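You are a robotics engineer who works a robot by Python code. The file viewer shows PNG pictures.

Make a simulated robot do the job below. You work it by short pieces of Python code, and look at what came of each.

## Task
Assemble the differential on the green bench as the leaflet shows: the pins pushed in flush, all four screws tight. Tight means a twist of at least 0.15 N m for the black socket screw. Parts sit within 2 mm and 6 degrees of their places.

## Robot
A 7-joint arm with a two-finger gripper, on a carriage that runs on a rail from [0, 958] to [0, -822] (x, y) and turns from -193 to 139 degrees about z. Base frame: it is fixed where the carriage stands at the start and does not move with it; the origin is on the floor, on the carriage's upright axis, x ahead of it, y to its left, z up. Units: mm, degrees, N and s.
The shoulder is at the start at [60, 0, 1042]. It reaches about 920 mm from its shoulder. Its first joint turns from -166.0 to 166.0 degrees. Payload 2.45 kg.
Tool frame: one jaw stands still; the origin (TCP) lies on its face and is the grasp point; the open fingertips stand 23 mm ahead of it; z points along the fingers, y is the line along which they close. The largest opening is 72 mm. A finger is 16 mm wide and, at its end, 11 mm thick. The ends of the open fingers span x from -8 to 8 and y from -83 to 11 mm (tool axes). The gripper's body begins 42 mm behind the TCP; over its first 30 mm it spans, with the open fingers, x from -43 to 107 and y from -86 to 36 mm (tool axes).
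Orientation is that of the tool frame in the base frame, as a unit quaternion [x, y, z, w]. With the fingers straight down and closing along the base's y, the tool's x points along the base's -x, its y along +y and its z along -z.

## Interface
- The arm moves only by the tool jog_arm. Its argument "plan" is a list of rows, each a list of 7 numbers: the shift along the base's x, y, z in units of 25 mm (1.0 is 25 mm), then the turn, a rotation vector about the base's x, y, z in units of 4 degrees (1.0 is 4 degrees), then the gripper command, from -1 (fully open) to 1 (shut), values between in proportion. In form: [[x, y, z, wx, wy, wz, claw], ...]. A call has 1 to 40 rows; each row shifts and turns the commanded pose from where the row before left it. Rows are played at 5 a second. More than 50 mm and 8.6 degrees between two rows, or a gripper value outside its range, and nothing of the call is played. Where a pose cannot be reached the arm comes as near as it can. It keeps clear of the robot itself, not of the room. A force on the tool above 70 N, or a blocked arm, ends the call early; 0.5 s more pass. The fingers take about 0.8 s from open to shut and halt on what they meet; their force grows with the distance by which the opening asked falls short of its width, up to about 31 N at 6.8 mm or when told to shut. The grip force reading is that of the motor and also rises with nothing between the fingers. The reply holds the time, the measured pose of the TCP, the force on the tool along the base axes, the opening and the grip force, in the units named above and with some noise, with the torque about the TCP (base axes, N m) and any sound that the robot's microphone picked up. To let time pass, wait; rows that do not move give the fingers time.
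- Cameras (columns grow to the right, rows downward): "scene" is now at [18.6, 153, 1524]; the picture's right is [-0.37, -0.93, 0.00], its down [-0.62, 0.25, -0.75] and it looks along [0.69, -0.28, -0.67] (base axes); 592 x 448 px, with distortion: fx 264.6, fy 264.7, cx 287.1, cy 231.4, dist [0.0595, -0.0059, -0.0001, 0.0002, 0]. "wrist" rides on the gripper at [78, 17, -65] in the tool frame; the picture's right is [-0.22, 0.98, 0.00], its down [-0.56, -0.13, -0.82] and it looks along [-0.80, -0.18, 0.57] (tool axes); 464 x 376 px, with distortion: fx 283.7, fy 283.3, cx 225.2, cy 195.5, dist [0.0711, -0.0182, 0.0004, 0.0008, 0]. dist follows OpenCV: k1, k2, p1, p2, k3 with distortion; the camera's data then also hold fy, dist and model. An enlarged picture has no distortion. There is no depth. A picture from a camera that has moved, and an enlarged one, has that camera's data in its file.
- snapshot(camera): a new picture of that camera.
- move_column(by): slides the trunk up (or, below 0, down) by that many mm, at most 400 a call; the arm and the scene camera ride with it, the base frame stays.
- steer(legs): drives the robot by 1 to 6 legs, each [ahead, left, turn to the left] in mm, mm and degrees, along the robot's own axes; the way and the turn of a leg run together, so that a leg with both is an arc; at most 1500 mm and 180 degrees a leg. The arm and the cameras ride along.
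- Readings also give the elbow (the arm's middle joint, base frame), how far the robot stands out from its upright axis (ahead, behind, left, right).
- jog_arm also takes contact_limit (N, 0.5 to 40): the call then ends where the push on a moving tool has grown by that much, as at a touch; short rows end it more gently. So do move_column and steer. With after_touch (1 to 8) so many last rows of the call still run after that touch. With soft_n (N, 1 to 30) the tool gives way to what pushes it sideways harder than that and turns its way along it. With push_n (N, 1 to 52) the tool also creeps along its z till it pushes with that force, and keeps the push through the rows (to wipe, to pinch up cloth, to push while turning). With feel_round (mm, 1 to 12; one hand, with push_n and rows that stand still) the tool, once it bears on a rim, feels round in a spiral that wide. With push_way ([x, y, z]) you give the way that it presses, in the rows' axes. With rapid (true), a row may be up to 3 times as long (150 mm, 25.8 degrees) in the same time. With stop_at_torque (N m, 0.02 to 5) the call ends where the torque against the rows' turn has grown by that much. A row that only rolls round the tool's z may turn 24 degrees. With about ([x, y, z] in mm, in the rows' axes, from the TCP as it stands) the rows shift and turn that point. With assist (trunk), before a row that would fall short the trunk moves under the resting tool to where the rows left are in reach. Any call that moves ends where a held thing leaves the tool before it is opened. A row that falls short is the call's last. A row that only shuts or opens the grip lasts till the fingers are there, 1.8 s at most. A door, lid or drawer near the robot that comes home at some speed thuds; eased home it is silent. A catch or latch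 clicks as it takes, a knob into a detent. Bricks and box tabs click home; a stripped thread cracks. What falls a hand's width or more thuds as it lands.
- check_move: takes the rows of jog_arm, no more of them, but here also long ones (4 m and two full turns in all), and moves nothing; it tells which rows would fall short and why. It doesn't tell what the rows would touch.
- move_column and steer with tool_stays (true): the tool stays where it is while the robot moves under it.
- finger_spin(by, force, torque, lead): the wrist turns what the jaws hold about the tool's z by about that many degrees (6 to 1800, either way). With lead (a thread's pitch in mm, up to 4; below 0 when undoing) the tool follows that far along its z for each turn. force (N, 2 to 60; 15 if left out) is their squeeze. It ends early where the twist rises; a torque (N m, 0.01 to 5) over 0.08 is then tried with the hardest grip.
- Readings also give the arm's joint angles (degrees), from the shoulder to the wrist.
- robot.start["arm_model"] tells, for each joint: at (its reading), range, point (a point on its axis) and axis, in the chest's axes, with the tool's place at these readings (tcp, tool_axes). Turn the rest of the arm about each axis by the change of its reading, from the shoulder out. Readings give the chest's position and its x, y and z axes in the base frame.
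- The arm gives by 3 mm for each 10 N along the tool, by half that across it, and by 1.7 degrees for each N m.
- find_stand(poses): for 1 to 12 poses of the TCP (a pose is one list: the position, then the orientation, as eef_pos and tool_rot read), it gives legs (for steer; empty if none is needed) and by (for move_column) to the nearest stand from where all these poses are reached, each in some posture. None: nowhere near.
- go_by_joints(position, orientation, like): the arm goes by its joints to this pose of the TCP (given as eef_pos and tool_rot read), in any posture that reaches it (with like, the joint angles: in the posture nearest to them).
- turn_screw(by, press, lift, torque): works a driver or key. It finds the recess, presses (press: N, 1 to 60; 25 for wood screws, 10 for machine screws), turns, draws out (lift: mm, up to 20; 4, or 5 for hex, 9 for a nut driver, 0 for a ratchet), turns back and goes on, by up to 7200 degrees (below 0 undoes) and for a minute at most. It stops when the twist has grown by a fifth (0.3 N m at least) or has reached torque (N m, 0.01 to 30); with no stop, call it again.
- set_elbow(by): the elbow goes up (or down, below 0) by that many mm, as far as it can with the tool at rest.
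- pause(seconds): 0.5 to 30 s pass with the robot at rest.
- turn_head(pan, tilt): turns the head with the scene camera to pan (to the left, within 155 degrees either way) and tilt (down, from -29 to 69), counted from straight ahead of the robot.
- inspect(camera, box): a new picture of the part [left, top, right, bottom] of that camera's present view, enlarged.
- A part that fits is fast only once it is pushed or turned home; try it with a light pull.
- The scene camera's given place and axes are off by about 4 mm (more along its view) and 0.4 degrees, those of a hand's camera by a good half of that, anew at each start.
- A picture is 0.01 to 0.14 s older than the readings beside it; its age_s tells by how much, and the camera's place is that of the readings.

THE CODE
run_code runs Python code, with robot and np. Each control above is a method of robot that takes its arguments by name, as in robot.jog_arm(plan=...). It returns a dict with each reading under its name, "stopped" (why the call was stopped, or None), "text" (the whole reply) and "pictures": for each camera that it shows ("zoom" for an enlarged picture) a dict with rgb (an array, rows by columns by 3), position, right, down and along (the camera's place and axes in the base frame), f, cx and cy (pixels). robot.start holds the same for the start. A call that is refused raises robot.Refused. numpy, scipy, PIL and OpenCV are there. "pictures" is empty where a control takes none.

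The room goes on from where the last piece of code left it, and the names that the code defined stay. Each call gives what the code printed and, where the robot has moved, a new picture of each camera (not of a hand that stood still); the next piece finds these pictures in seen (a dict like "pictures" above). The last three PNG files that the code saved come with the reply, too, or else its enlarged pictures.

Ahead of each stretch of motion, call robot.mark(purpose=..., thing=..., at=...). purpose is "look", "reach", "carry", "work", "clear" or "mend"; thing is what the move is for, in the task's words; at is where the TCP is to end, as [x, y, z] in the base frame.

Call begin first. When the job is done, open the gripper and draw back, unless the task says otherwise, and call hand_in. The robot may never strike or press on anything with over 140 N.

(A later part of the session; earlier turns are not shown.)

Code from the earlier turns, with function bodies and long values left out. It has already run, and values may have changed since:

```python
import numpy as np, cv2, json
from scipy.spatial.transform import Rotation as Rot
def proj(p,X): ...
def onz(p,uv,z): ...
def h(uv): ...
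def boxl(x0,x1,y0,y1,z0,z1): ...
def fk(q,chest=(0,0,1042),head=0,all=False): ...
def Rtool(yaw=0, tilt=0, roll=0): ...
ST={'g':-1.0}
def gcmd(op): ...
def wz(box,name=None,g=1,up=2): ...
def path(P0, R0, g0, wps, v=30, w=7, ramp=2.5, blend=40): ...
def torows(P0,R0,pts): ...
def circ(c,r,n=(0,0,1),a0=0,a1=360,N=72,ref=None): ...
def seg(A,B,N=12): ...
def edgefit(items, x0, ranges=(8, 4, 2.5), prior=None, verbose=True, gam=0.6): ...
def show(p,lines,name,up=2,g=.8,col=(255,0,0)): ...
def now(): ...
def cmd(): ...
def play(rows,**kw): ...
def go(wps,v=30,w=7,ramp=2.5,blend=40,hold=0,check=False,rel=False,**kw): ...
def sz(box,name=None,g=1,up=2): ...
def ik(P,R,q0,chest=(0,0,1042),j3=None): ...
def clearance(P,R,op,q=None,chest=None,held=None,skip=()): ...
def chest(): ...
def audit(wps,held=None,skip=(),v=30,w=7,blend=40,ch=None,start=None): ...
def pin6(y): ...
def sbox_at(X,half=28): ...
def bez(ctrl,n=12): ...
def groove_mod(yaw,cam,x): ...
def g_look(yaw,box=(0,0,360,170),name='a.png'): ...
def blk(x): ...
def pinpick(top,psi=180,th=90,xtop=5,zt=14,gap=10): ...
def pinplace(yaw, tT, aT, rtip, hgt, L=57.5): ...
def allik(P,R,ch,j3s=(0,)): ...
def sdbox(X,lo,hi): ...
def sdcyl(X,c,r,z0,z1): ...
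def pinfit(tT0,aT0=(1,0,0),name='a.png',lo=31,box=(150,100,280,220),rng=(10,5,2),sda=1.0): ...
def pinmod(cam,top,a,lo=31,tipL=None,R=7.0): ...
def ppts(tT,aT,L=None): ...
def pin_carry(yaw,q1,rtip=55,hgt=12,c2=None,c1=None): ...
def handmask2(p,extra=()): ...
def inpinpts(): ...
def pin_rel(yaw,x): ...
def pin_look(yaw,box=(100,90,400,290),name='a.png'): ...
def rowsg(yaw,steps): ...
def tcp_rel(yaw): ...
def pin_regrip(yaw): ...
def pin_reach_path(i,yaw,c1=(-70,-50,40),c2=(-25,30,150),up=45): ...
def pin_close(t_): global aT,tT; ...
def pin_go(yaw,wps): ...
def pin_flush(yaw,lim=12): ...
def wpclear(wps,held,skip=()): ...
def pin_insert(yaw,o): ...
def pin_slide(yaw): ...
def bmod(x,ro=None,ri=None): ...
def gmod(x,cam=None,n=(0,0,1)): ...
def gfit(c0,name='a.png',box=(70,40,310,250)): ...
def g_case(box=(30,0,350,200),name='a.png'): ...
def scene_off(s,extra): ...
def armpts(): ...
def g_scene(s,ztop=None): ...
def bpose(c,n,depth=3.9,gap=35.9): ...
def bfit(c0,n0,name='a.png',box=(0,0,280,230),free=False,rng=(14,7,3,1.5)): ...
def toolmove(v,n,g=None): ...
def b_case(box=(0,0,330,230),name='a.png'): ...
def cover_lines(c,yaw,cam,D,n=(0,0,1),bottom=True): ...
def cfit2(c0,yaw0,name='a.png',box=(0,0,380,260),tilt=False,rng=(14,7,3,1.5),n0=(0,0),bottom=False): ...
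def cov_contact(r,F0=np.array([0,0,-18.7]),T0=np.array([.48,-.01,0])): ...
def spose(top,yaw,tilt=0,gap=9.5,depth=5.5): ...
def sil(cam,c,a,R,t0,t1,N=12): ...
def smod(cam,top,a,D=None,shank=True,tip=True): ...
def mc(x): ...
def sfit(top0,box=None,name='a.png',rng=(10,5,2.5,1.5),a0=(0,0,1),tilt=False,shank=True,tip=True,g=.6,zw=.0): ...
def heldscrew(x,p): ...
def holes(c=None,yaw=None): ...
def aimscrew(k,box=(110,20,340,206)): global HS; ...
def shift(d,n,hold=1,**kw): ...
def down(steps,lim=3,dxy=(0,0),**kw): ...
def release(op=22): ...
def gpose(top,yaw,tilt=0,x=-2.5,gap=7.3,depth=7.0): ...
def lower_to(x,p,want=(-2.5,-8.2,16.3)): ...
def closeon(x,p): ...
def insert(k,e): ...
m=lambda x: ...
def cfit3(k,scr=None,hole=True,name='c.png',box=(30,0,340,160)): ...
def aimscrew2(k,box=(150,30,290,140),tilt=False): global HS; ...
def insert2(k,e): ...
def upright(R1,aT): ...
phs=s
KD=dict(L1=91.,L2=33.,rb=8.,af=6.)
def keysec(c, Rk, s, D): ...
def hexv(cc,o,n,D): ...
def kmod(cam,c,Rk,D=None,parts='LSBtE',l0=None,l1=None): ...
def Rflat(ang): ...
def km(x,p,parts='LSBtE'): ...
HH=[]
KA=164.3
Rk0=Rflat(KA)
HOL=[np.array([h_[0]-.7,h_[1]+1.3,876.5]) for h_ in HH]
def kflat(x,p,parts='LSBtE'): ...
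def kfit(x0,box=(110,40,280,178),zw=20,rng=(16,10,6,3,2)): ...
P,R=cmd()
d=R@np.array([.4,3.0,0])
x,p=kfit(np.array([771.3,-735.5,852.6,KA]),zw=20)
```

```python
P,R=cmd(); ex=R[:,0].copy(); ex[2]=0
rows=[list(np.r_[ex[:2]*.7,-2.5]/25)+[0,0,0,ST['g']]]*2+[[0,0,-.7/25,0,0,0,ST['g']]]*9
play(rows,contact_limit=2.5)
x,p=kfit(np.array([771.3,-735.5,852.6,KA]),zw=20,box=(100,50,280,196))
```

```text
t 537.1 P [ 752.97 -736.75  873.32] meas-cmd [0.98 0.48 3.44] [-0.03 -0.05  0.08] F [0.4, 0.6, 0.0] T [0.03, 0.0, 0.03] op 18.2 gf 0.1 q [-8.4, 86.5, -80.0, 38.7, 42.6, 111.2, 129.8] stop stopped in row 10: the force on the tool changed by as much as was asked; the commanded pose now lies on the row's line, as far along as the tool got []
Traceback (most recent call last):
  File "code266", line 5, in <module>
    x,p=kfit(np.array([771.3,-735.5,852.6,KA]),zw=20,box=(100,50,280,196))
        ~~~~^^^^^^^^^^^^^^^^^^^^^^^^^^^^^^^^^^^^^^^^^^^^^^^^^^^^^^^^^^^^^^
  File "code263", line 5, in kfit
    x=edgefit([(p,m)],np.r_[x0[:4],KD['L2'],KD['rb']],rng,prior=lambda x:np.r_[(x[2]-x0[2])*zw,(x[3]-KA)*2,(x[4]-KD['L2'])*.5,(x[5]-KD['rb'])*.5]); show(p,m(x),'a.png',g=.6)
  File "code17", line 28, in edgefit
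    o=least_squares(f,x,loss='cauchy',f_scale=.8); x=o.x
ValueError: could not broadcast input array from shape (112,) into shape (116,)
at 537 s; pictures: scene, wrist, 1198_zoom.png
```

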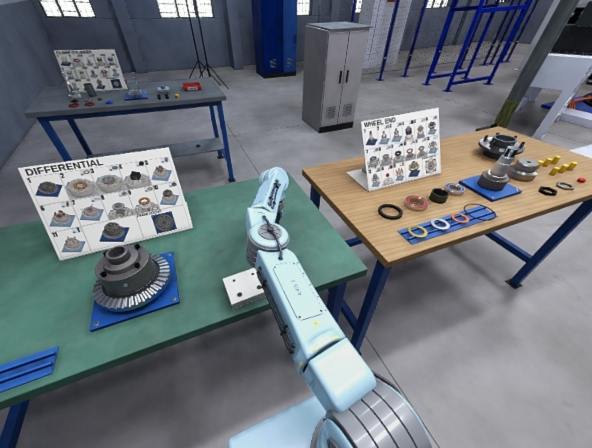

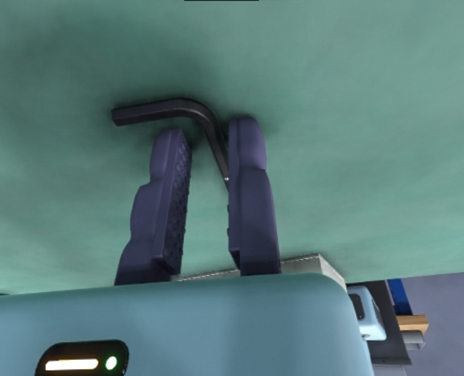

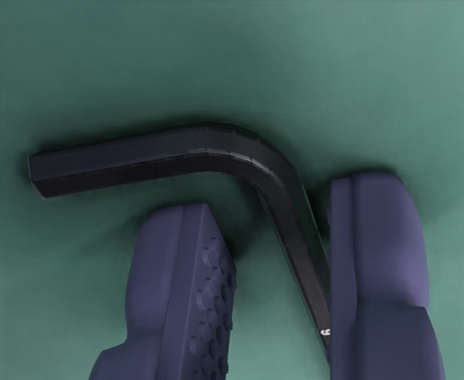

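```python
P,R=cmd(); ey=R[:,1]
rows=[list((-ey*.9+[0,0,.2])/25)+[0,0,0,gcmd(13)],list((-ey*.7)/25)+[0,0,0,gcmd(9)]]+[[0,0,0,0,0,0,gcmd(o)] for o in(6,3,2,2)]
play(rows)
p=wz([100,60,280,206],'a.png',g=.6)
```

```text
t 539.2 P [ 752.34 -734.82  873.94] meas-cmd [-1.32  0.49  0.53] [ 0.02 -0.03  0.03] F [-1.4, -0.3, -0.6] T [0.0, -0.02, 0.02] op 7.5 gf 25.4 q [-8.4, 86.6, -79.9, 38.4, 42.6, 111.3, 130.2] stop None ['mean force: [-0.25, -0.14, 0.26]']
at 539 s; pictures: scene, wrist, a.png
```

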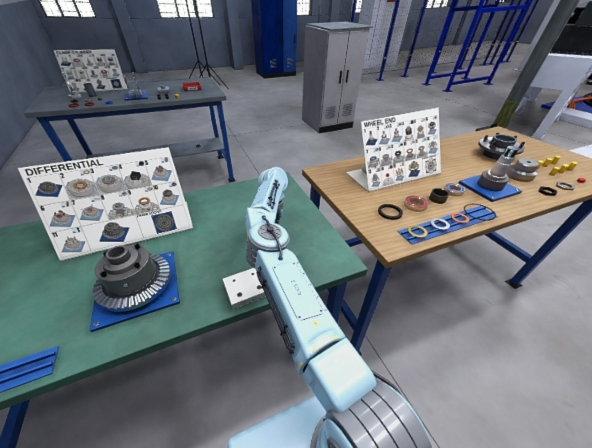

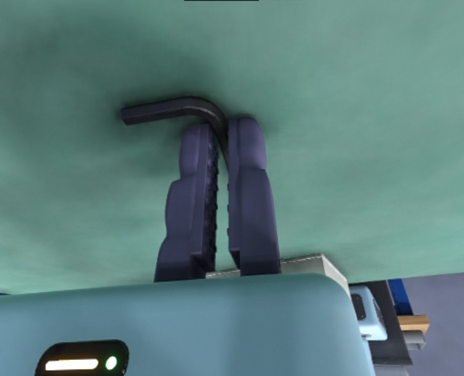

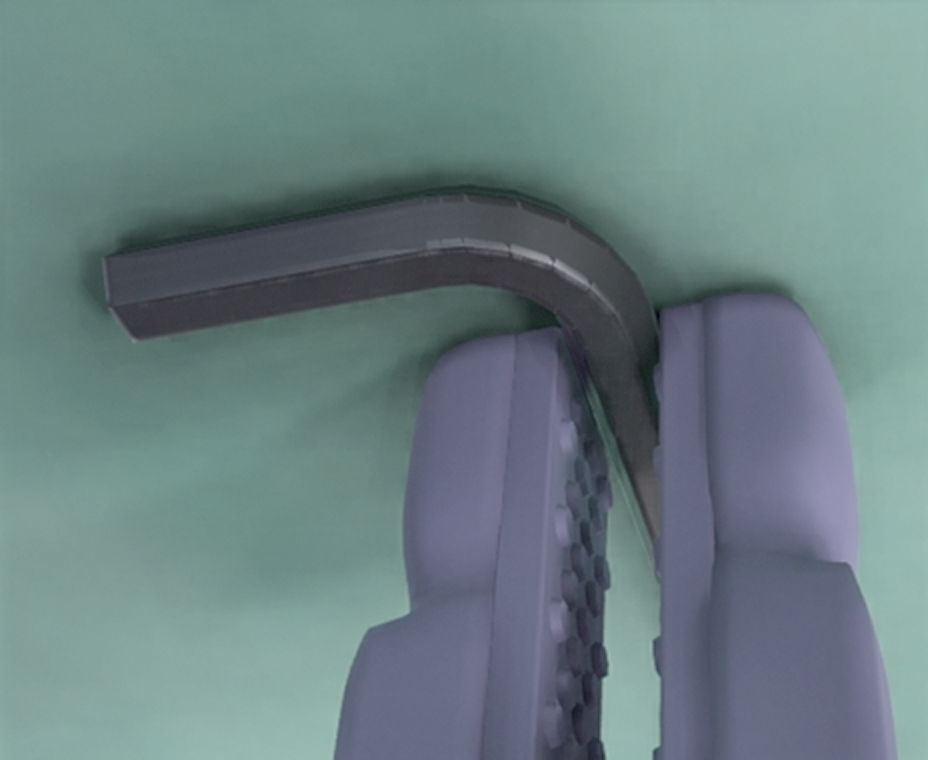

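```python
def kmod_safe(cam,c,Rk,D,parts,ref,**kw):
    # end-face edges chosen from a fixed reference pose so that the list keeps its length
    out=kmod(cam,c,Rk,D,parts.replace('t','').replace('E',''),**kw); u,w,n=Rk.T; c0,R0=ref
    for key,s,j in(('t',('L',D['L1']),0),('E',('S',D['L2']),1)):
        if key in parts:
            cc,o=keysec(c,Rk,s,D); V=hexv(cc,o,n,D); c1,o1=keysec(c0,R0,s,D); V0=hexv(c1,o1,R0[:,2],D); front=(cam-c1)@R0[:,j]>0
            for i in range(6):
                m=(V0[i]+V0[(i+1)%6])/2; a,b=V[i],V[(i+1)%6]
                if front!=((cam-m)@(m-c1)>0): out.append(seg(a+(b-a)*.2,b-(b-a)*.2,4))
    return out
p['mask']=handmask2(p)
P,R=now(); c0=np.array([771,-735.5,853.]); 
def m(x): return kmod_safe(p['position'],x[:3],Rflat(x[3]),dict(KD,L2=x[4],rb=x[5],af=x[6]),'LSBE',(c0,Rk0),l1=40)
x=edgefit([(p,m)],np.r_[c0,KA,32,10,5.9],(16,10,6,3,2),prior=lambda x:np.r_[(x[2]-853)*20,(x[4]-32)*.5,(x[5]-10)*.5,(x[6]-6)*2]); show(p,m(x),'a.png',g=.6)
KT=(p['R'].T@(x[:3]-p['P']),p['R'].T@Rflat(x[3])); print(KT,'tip',KT[0]+KT[1][:,0]*90)
```

```text
fit [ 770.68 -734.82  853.    164.09   30.36    7.53    5.32] n 60 med 0.25
(array([19.39, -4.91, 19.36]), array([[-1.  ,  0.01,  0.09],
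       [-0.01, -1.  ,  0.  ],
       [ 0.09, -0.  ,  1.  ]])) tip [-70.28  -5.45  27.04]
at 539 s; pictures: a.png
```

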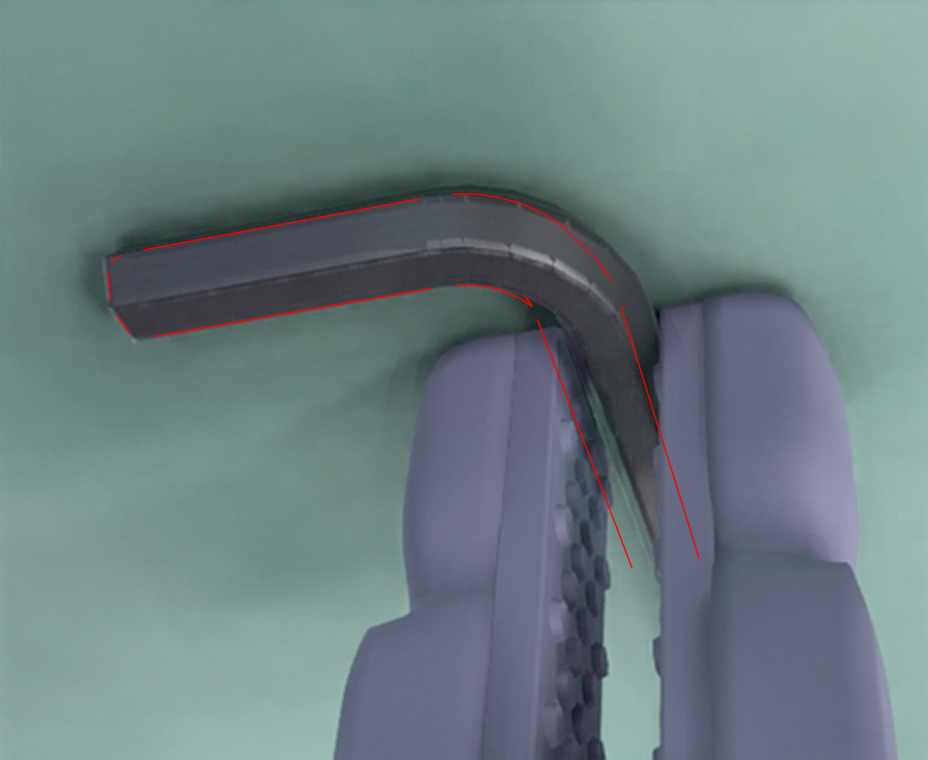

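```python
RkT=np.array([[-np.cos(np.radians(5)),0,np.sin(np.radians(5))],[0,-1,0],[np.sin(np.radians(5)),0,np.cos(np.radians(5))]]).T
RkT=np.c_[RkT[:,0],RkT[:,1],np.cross(RkT[:,0],RkT[:,1])]
KT=(np.array([19.4,-3.6,19.4]),RkT); ktip=KT[0]+RkT[:,0]*90; print(ktip)
def keypts(KT): c,Rk=KT; return np.vstack([seg(c,c+Rk[:,0]*90,10),seg(c,c+Rk[:,1]*32,4)])
heldK=keypts(KT)
R2=Rtool(240,85); print(R2@RkT[:,0]); P2=HOL[3]+[0,0,8]-R2@ktip; print(P2)
P,R=cmd(); q=np.array(ST['r']['joint angles']); ch=chest()
print([a for a in allik(P2,R2,ch,(0,-15,20)) if a[5]>0])
Pa=P+[-5,0,45]; Pb=P2+[0,0,35]
qa,_=ik(Pa,R,q,ch,q[2]); qb,_=ik(Pb,R2,[30,55,0,105,45,110,-20],ch,0); print(qa,qb)
for s_ in np.linspace(0,1,11):
    qq=qa+(qb-qa)*s_; Pp,Rp=fk(qq,ch); print(Pp.round(0),(Rp[:,2]).round(2),clearance(Pp,Rp,7,qq,ch,heldK))
```

```text
[-70.26  -3.6   27.24]
[ 0.  0. -1.]
[ 550.87 -724.34  956.86]
[[32.0, 52.0, 0.0, 112.0, 55.0, 103.0, -16.0], [20.0, 53.0, -15.0, 112.0, 52.0, 119.0, -24.0], [46.0, 54.0, 20.0, 112.0, 55.0, 84.0, -6.0]]
[ -9.28  82.65 -79.9   40.26  38.11 115.13 127.11] [ 31.41  47.02  -0.03 113.11  54.5  103.66 -12.54]
[ 748. -735.  919.] [-0.08  0.02 -1.  ] {'finger': ('bench', 45.0), 'body': ('bench', 108.6), 'wrist': ('bench', 148.1), 'arm': ('holder', 156.6), 'held': ('bench', 47.5)}
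[ 729. -779.  920.] [-0.03  0.2  -0.98] {'finger': ('bench', 44.4), 'body': ('bench', 104.3), 'wrist': ('bench', 147.2), 'arm': ('holder', 168.6), 'held': ('bench', 48.5)}
[ 707. -811.  918.] [ 0.04  0.36 -0.93] {'finger': ('bench', 41.5), 'body': ('bench', 96.6), 'wrist': ('bench', 139.1), 'arm': ('holder', 173.6), 'held': ('bench', 42.9)}
[ 684. -832.  914.] [ 0.12  0.49 -0.86] {'finger': ('bench', 37.0), 'body': ('bench', 87.9), 'wrist': ('bench', 132.0), 'arm': ('bench', 169.8), 'held': ('bench', 33.2)}
[ 661. -841.  912.] [ 0.21  0.61 -0.77] {'finger': ('bench', 34.3), 'body': ('bench', 81.9), 'wrist': ('bench', 125.8), 'arm': ('bench', 163.0), 'held': ('bench', 22.5)}
[ 641. -839.  912.] [ 0.29  0.69 -0.66] {'finger': ('bench', 35.5), 'body': ('bench', 74.9), 'wrist': ('bench', 117.7), 'arm': ('bench', 153.2), 'held': ('bench', 14.0)}
[ 622. -828.  917.] [ 0.36  0.76 -0.54] {'finger': ('bench', 42.2), 'body': ('bench', 64.7), 'wrist': ('bench', 107.4), 'arm': ('bench', 139.9), 'held': ('bench', 10.3)}
[ 605. -810.  927.] [ 0.42  0.8  -0.42] {'finger': ('bench', 55.3), 'body': ('bench', 58.7), 'wrist': ('bench', 96.8), 'arm': ('bench', 124.6), 'held': ('bench', 13.3)}
[ 588. -785.  944.] [ 0.47  0.83 -0.3 ] {'finger': ('holder', 60.3), 'body': ('bench', 65.1), 'wrist': ('bench', 89.9), 'arm': ('bench', 109.8), 'held': ('bench', 24.3)}
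[ 571. -756.  966.] [ 0.49  0.85 -0.19] {'finger': ('holder', 74.3), 'body': ('holder', 80.5), 'wrist': ('bench', 91.2), 'arm': ('bench', 99.8), 'held': ('holder', 15.8)}
[ 551. -724.  992.] [ 0.5   0.86 -0.09] {'finger': ('holder', 104.4), 'body': ('holder', 79.6), 'wrist': ('bench', 94.7), 'arm': ('bench', 98.7), 'held': ('holder', 42.0)}
at 539 s; pictures: none, as the robot has not moved
```

```python
robot.mark(purpose='carry',thing='hex key',at=[float(a) for a in P2-[0,0,31]])
Pa=P+[0,0,22]
B=bez([Pa,Pa+[-15,0,90],P2+[10,0,70],P2],16)
def Rc(s): return Rtool(KA+(240-KA)*s,-5+90*s)
wps=[(Pa,R)]+[(b,Rc(min(1,(i+1)/14))) for i,b in enumerate(B)]
print([ (clearance(w[0],w[1],7,None,None,heldK)['held']) for w in wps])
audit(wps,held=heldK,v=28,w=7.5,blend=12)
r=robot.check_move(plan=torows(P,R,path(P,R,ST['g'],[(w[0],w[1],ST['g']) for w in wps],28,7.5,3,12))); print(r)
```

```text
[('bench', 24.5), ('bench', 32.9), ('bench', 40.3), ('bench', 46.9), ('bench', 52.6), ('bench', 57.5), ('bench', 61.4), ('holder', 62.2), ('holder', 56.0), ('holder', 50.2), ('holder', 45.0), ('holder', 40.5), ('holder', 36.8), ('holder', 33.2), ('holder', 28.2), ('holder', 18.8), ('holder', 7.0)]
20 rows; maxstep [ 6.  6. 10. 11. 24. 24. 30.] ikerr 0.0 minJ6 86.0 end [  0.  62. -44. 112.  16. 180. -70.] 
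 {'finger': ('bench', 5.5, 0), 'body': ('holder', 47.5, 19), 'wrist': ('bench', 60.6, 19), 'arm': ('bench', 64.5, 19), 'held': ('holder', 7.0, 19)}
every row is in reach
{'stopped': None, 'text': 'every row is in reach', 'every row is in reach': '', 'pictures': {}}
at 539 s; pictures: scene, wrist
```

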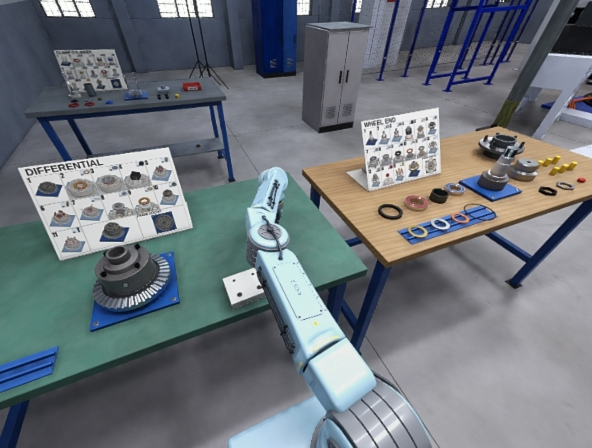

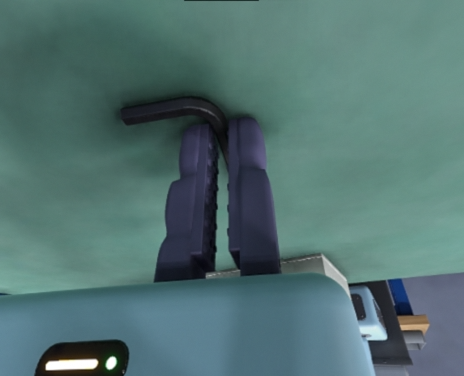

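```python
P2=HOL[3]+[0,0,14]-R2@ktip
B=bez([Pa,Pa+[-15,0,100],P2+[10,0,70],P2],16)
wps=[(Pa,R)]+[(b,Rc(min(1,(i+1)/14))) for i,b in enumerate(B)]
go(wps,v=26,w=7,blend=12,ramp=3.5,hold=1)
s=sz(sbox_at(HOL[3]+[0,0,45],34),'b.png',g=.8)
```

```text
t 544.1 P [ 549.32 -723.77  963.05] meas-cmd [-1.94  0.71  0.23] [ 0.05  0.06 -0.11] F [0.1, -0.5, 0.3] T [0.0, -0.03, -0.01] op 7.5 gf 24.8 q [16.0, 52.8, -21.0, 112.9, 50.2, 125.6, -27.3] stop None []
at 544 s; pictures: scene, wrist, b.png
```

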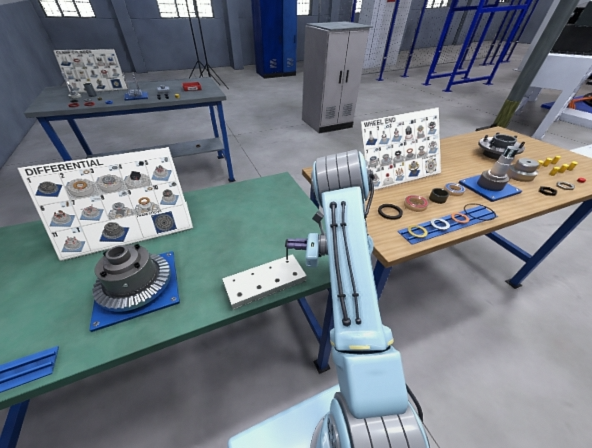

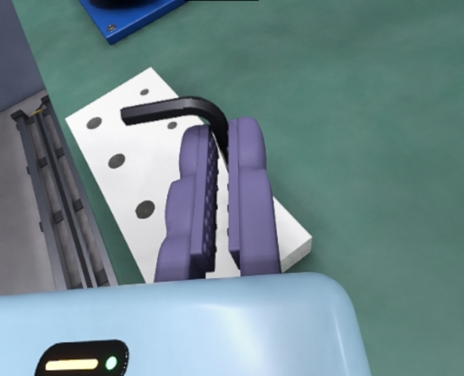

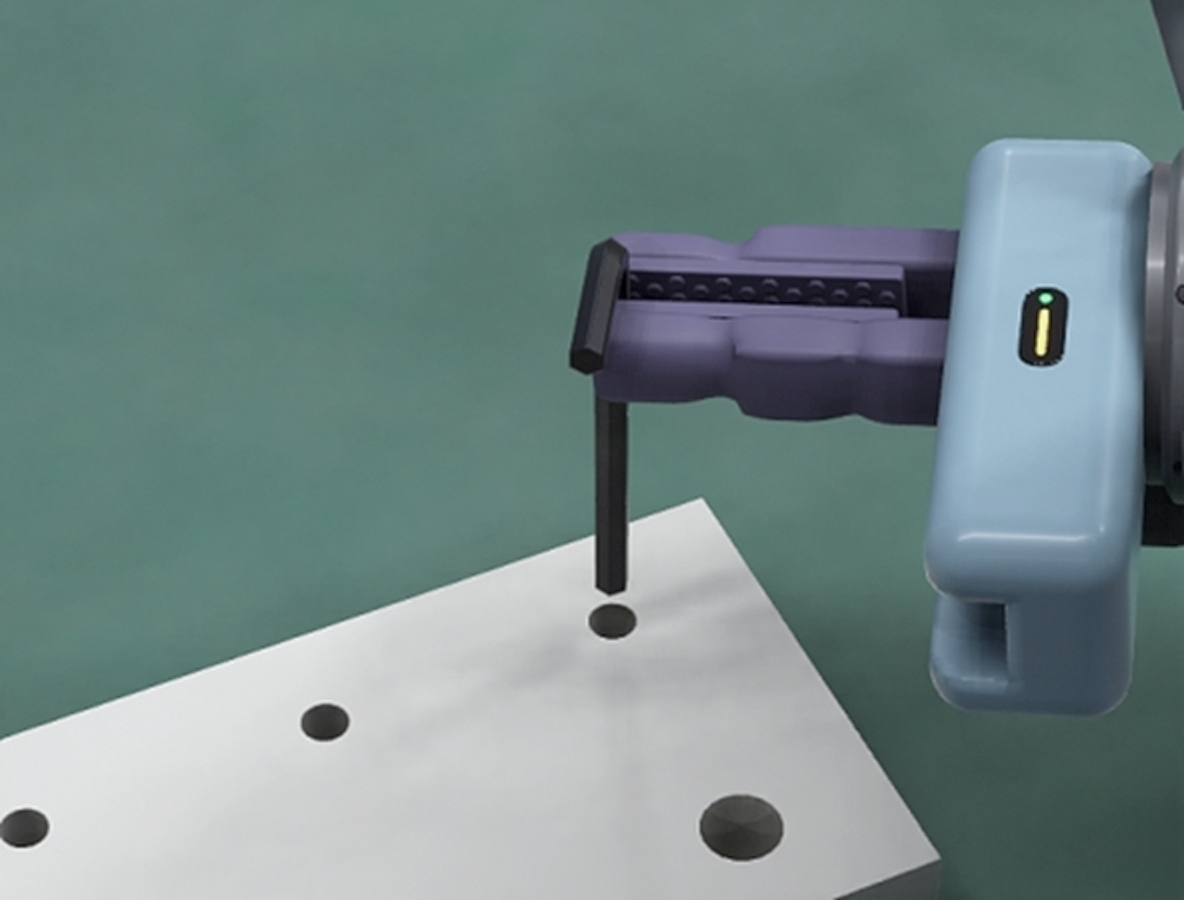

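```python
big4=[onz(phs,h(uv),876.5) for uv in[(323,558),(540,477),(747,398),(946,324)]]
BG=[edgefit([(phs,lambda y:[circ(np.r_[y[:2],876.5],y[2],N=40)])],np.r_[c[:2],7],(4,2)) for c in big4]
hd=np.array([HH[3][0]-HH[0][0],HH[3][1]-HH[0][1]]); print(np.linalg.norm(hd)); hd/=np.linalg.norm(hd); hn=np.array([hd[1],-hd[0]]); print(hn,[(b[:2]-a[:2])@hn for a,b in zip(HH,BG)])
def holdmod(e,ang=0,which=None):
    Rz=Rot.from_euler('z',ang,degrees=True).as_matrix()[:2,:2]; d=Rz@hd; n=Rz@hn; L=[]
    for i in range(4):
        L.append(circ(np.r_[e[:2]-d*60*i,e[2]],4.35,N=24)); L.append(circ(np.r_[e[:2]-d*60*i+n*70,e[2]],7.1,N=24))
    return L if which is None else [L[i] for i in which]
```

```text
fit [ 494.54 -529.55    7.65] n 40 med 0.09
fit [ 497.45 -589.32    7.62] n 40 med 0.09
fit [ 500.45 -648.99    7.58] n 40 med 0.12
fit [ 503.23 -708.66    7.59] n 40 med 0.04
179.2234013467862
[-1.   -0.05] [np.float64(56.00927480800985), np.float64(55.92460778279429), np.float64(55.724157165691096), np.float64(55.80595123707051)]
at 544 s; pictures: none, as the robot has not moved
```

```python
def holdmod(e,ang=0,which=None):
    Rz=Rot.from_euler('z',ang,degrees=True).as_matrix()[:2,:2]; d=Rz@hd; n=Rz@hn; L=[]
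    for i in range(4):
        L.append(circ(np.r_[e[:2]-d*60*i,e[2]],4.37,N=24)); L.append(circ(np.r_[e[:2]-d*60*i+n*56,e[2]],7.62,N=24))
    return L if which is None else [L[i] for i in which]
def shiftcam(p,d): q=dict(p); q['position']=np.array(p['position'])+d; return q
E0=HOL[3].copy()
def keyhole(KT,fixpose=False,wh_w=(1,3,4,5,6,7),wh_s=(0,1,2,4)):
    P,R=now()
    pw=wz([50,50,290,246]); c=P+R@KT[0]; Rk=R@KT[1]
    kb=np.vstack([keypts((c,Rk))[[0,1,2,10,11,12,13]]+d for d in([5,0,0],[-5,0,0],[0,5,0],[0,-5,0],[0,0,5],[0,0,-5])])
    pw['mask']=handmask2(pw,[kb])
    xw=edgefit([(pw,lambda x:holdmod(x[:3],x[3],wh_w))],np.r_[E0,0],(14,8,4,2),prior=lambda x:x[3]*1)
    ps=sz(sbox_at(HOL[3]+[-10,30,35],38))
    xs=edgefit([(ps,lambda x:holdmod(np.r_[x[:2],876.5],0,wh_s))],E0[:2],(14,8,4,2)); xs=np.r_[xs,876.5]
    ps2=shiftcam(ps,xw[:3]-xs); pw['mask']=handmask2(pw)
    X=np.vstack([np.vstack(boxl(-8.5,8.5,-pw['op']-15,14,-45,23.5))])@R.T+P
    mk=np.ones(ps['rgb'].shape[:2],np.uint8); cv2.fillConvexPoly(mk,cv2.convexHull(proj(ps2,X).astype(np.int32)),0); ps2['mask']=cv2.erode(mk,np.ones((5,5),np.uint8))
    def pose(x): return c+x[:3],Rot.from_rotvec(np.radians(x[3:6])).as_matrix()@Rk
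    def D(x): return dict(KD,L2=x[6],rb=x[7],af=x[8])
    mw=lambda x:kmod_safe(pw['position'],*pose(x),D(x),'SBE',(c,Rk))
    ms=lambda x:kmod_safe(ps2['position'],*pose(x),D(x),'LtE',(c,Rk),l0=30)
    x0=np.r_[np.zeros(6),KD['L2'],KD['rb'],KD['af']]
    x=edgefit([(pw,mw),(ps2,ms)],x0,(12,7,4,2,1.5),prior=lambda x:np.r_[x[:3]*.3,x[3:6]*.3,(x[6:8]-x0[6:8])*.3,(x[8]-6)*2])
    show(pw,mw(x)+holdmod(xw[:3],xw[3],wh_w),'a.png',g=.7); show(ps2,ms(x)+holdmod(xw[:3],0,wh_s),'b.png',g=.7)
    c1,Rk1=pose(x); tip=c1+Rk1[:,0]*KD['L1']; print('hole',xw[:3],'tip',tip,'err',xw[:3]-tip,'u',Rk1[:,0].round(3)); K=(R.T@(c1-P),R.T@Rk1); print('in tool',K[0],K[0]+K[1][:,0]*90)
    return xw[:3],tip,K
hh,tip,K1=keyhole(KT)
```

```text
fit [ 558.18 -703.4   875.92    0.04] n 96 med 0.01
fit [ 559.25 -706.66] n 96 med 0.24
fit [ 0.67  1.05 -0.75  0.35  1.    0.99 32.16  9.39  5.77] n 108 med 0.2
hole [ 558.18 -703.4   875.92] tip [ 555.75 -702.13  889.96] err [  2.43  -1.27 -14.04] u [-0.02  0.01 -1.  ]
in tool [18.76 -3.55 20.7 ] [-70.91  -5.19  28.21]
at 544 s; pictures: a.png, b.png
```

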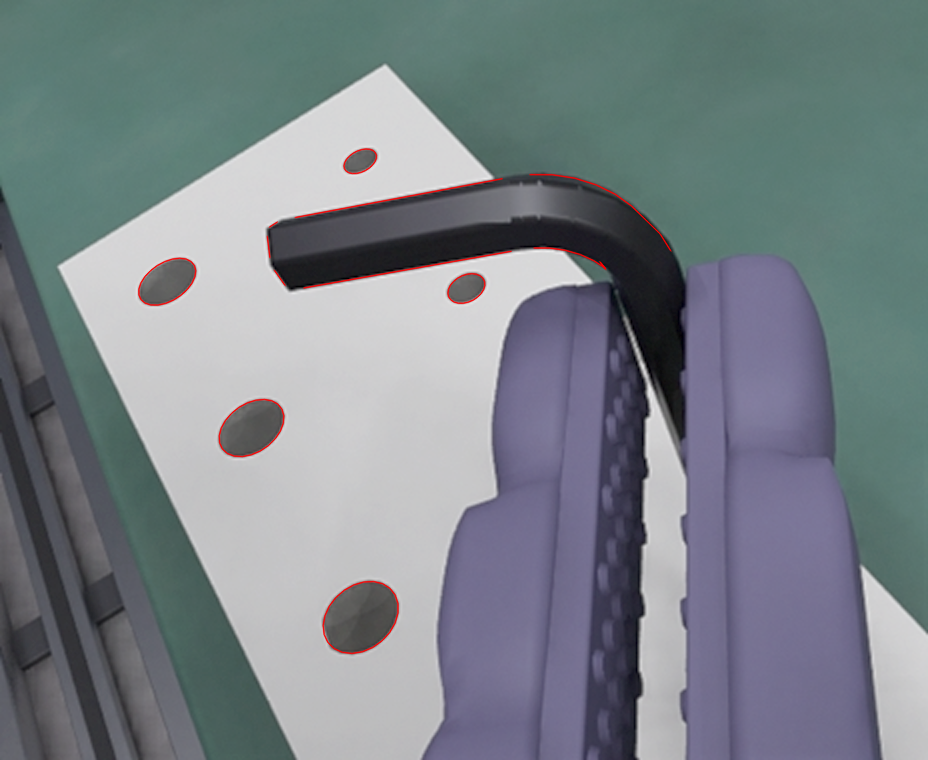

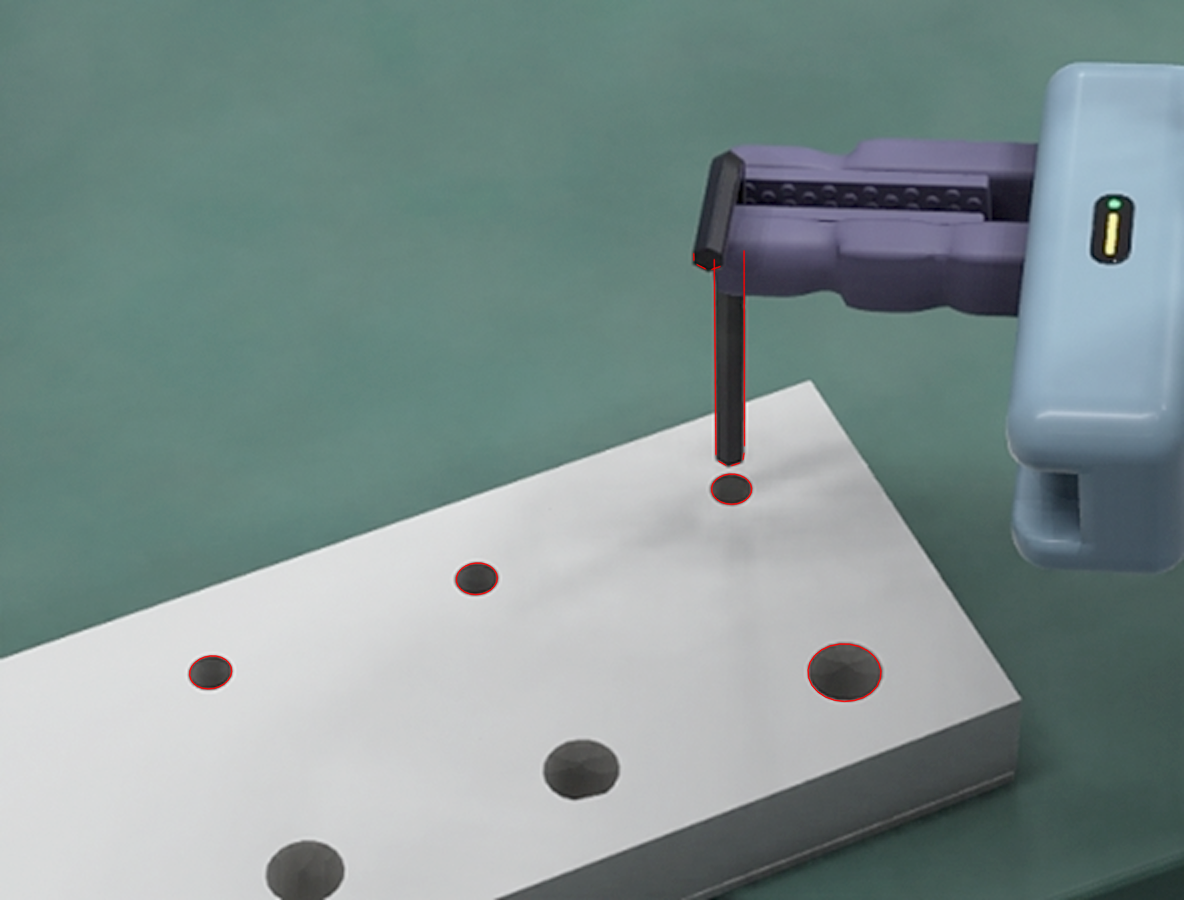

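```python
KT=K1; e=hh-tip
shift([e[0]*.8,e[1]*.7,-11.3],4)
hh,tip,K1=keyhole(KT)
```

```text
t 545.3 P [ 551.47 -725.09  951.58] meas-cmd [-1.31  0.03 -0.03] [ 0.07  0.14 -0.16] F [0.0, 0.6, -0.7] T [-0.03, -0.04, -0.02] op 7.5 gf 25.1 q [16.3, 54.2, -20.5, 112.1, 50.5, 125.4, -27.8] stop None []
fit [ 558.21 -704.07  875.3    -0.05] n 96 med 0.02
fit [ 559.2  -706.68] n 96 med 0.25
fit [ 0.57  1.15 -1.12 -0.15  2.26  2.25 32.28  9.54  5.89] n 107 med 0.24
hole [ 558.21 -704.07  875.3 ] tip [ 554.83 -702.65  877.52] err [ 3.39 -1.42 -2.22] u [-0.06  0.   -1.  ]
in tool [17.76 -3.63 22.08] [-71.97  -8.16  27.47]
at 545 s; pictures: scene, wrist, a.png, b.png
```

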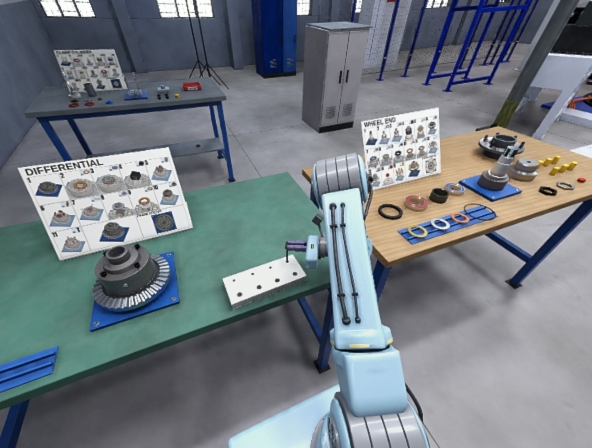

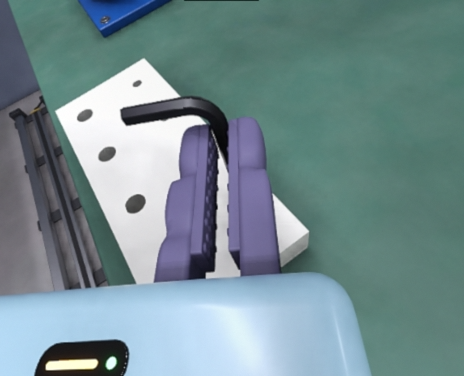

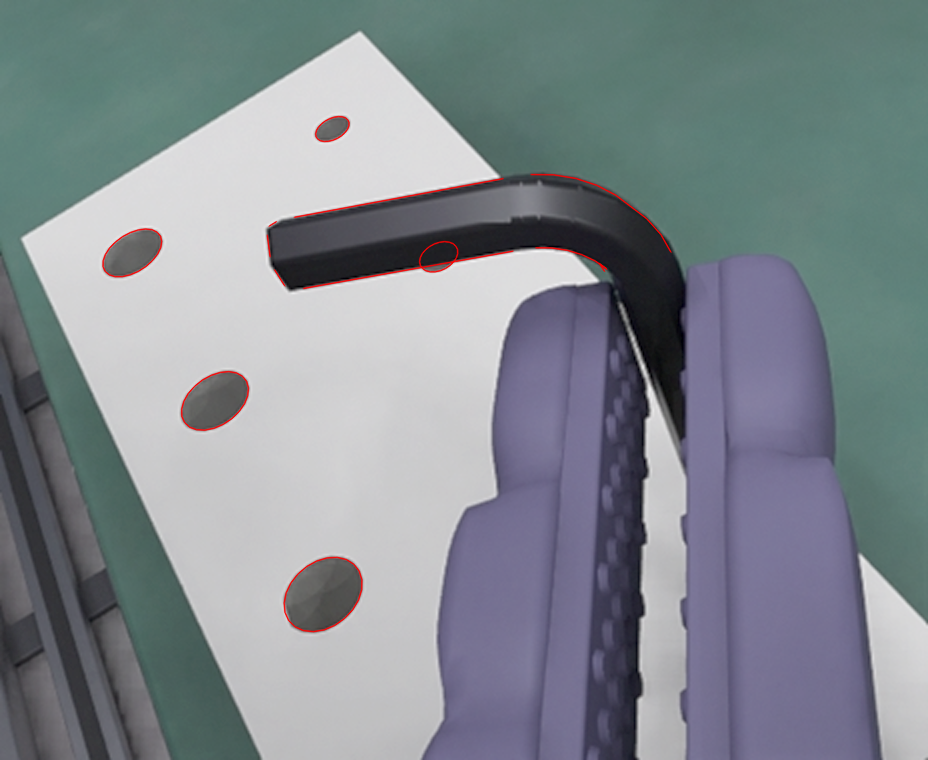

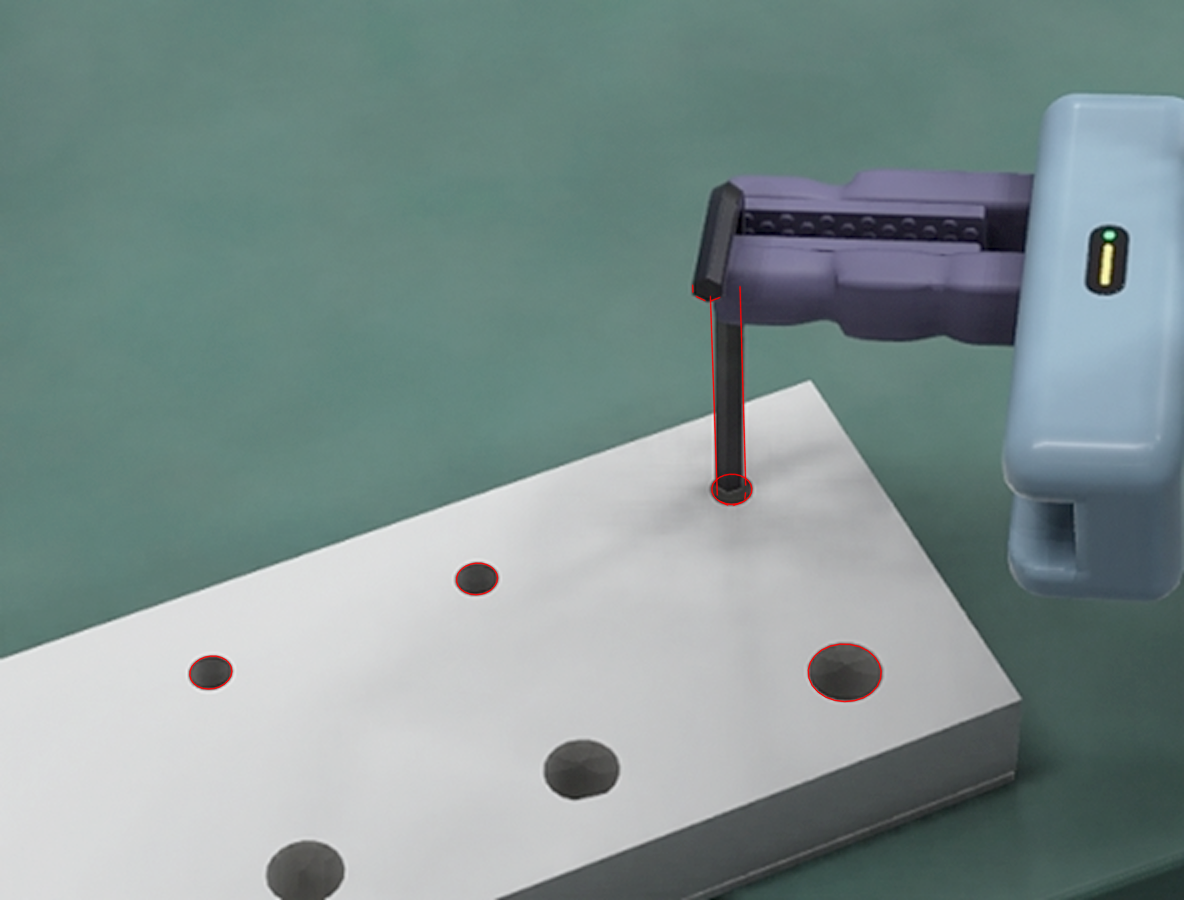

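```python
z0=now()[0][2]
rows=[[.3/25,-.4/25,-1.2/25,0,0,0,ST['g']]]+[[0,0,-s_/25,0,0,0,ST['g']] for s_ in (1.2,1.2,1.5,2.5,3.5,3.5,3,2.5,2,1.5,1.2,1.2,1.2,1.2)]
play(rows,contact_limit=2.5); print('went',z0-now()[0][2])
s=sz(sbox_at(HOL[3]+[0,-40,35],50),'b.png',g=.8)
```

```text
t 548.7 P [ 552.59 -725.1   927.48] meas-cmd [-0.03  0.41  4.28] [ 0.11  0.1  -0.09] F [0.8, 0.7, 1.4] T [0.03, -0.01, 0.0] op 7.5 gf 25.0 q [16.4, 57.8, -20.3, 110.8, 50.9, 126.2, -30.2] stop stopped in row 15: the force on the tool changed by as much as was asked; the commanded pose now lies on the row's line, as far along as the tool got []
went 24.09931361079191
at 549 s; pictures: scene, wrist, b.png
```

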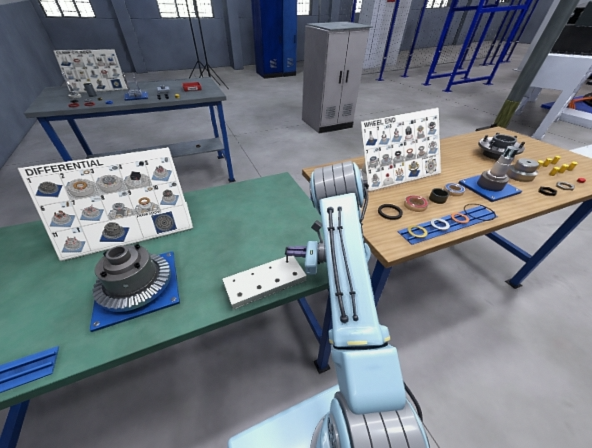

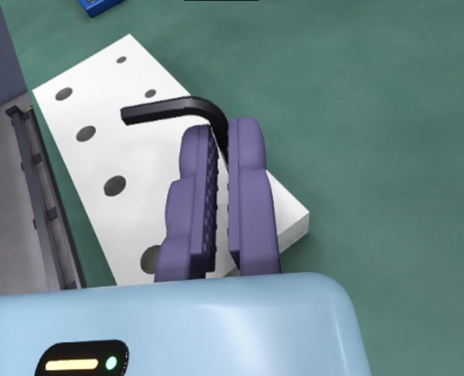

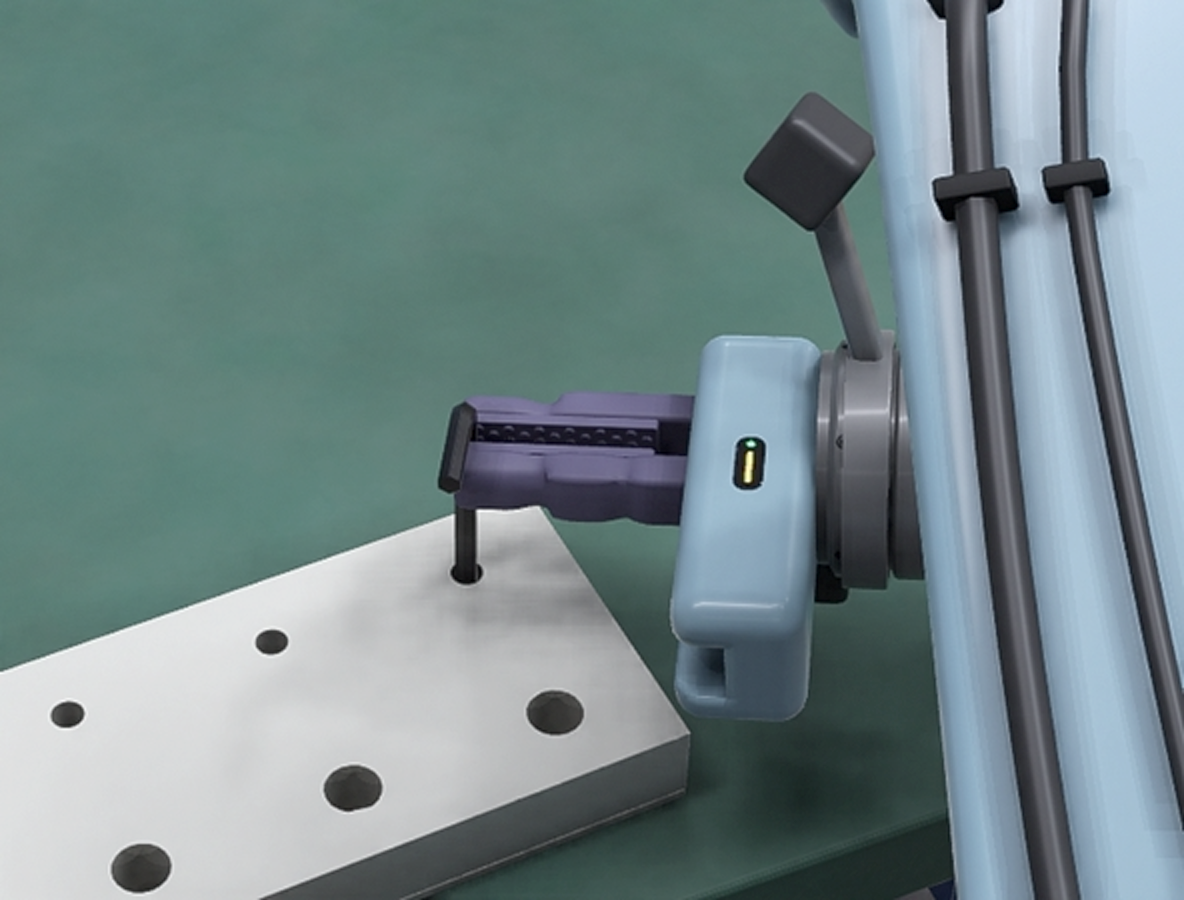

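```python
P,R=cmd(); STAND=(P.copy(),R.copy(),ST['r']['joint angles']); robot.mark(purpose='clear',thing='hex key',at=[float(a) for a in P-R[:,2]*14])
rows=[[0,0,0,0,0,0,gcmd(o)] for o in(8,11)]+toolmove([0,.5,0],1,gcmd(14))+toolmove([0,.8,0],1,gcmd(18))+toolmove([0,.4,-3],1,gcmd(20))+toolmove([0,0,-6],1,gcmd(20))+toolmove([0,0,-5],1,gcmd(20))
play(rows)
s=sz(sbox_at(HOL[3]+[0,0,35],26),'b.png',g=.8)
p=wz([50,30,290,226],'a.png',g=.7)
```

```text
t 551.3 P [ 546.97 -738.62  928.56] meas-cmd [-0.12 -0.75 -0.16] [-0.01  0.07  0.01] F [0.1, -0.3, 0.0] T [-0.01, 0.01, -0.01] op 19.6 gf 0.1 q [18.4, 57.6, -20.0, 110.4, 48.8, 126.5, -30.4] stop None []
at 551 s; pictures: scene, wrist, b.png, a.png
```

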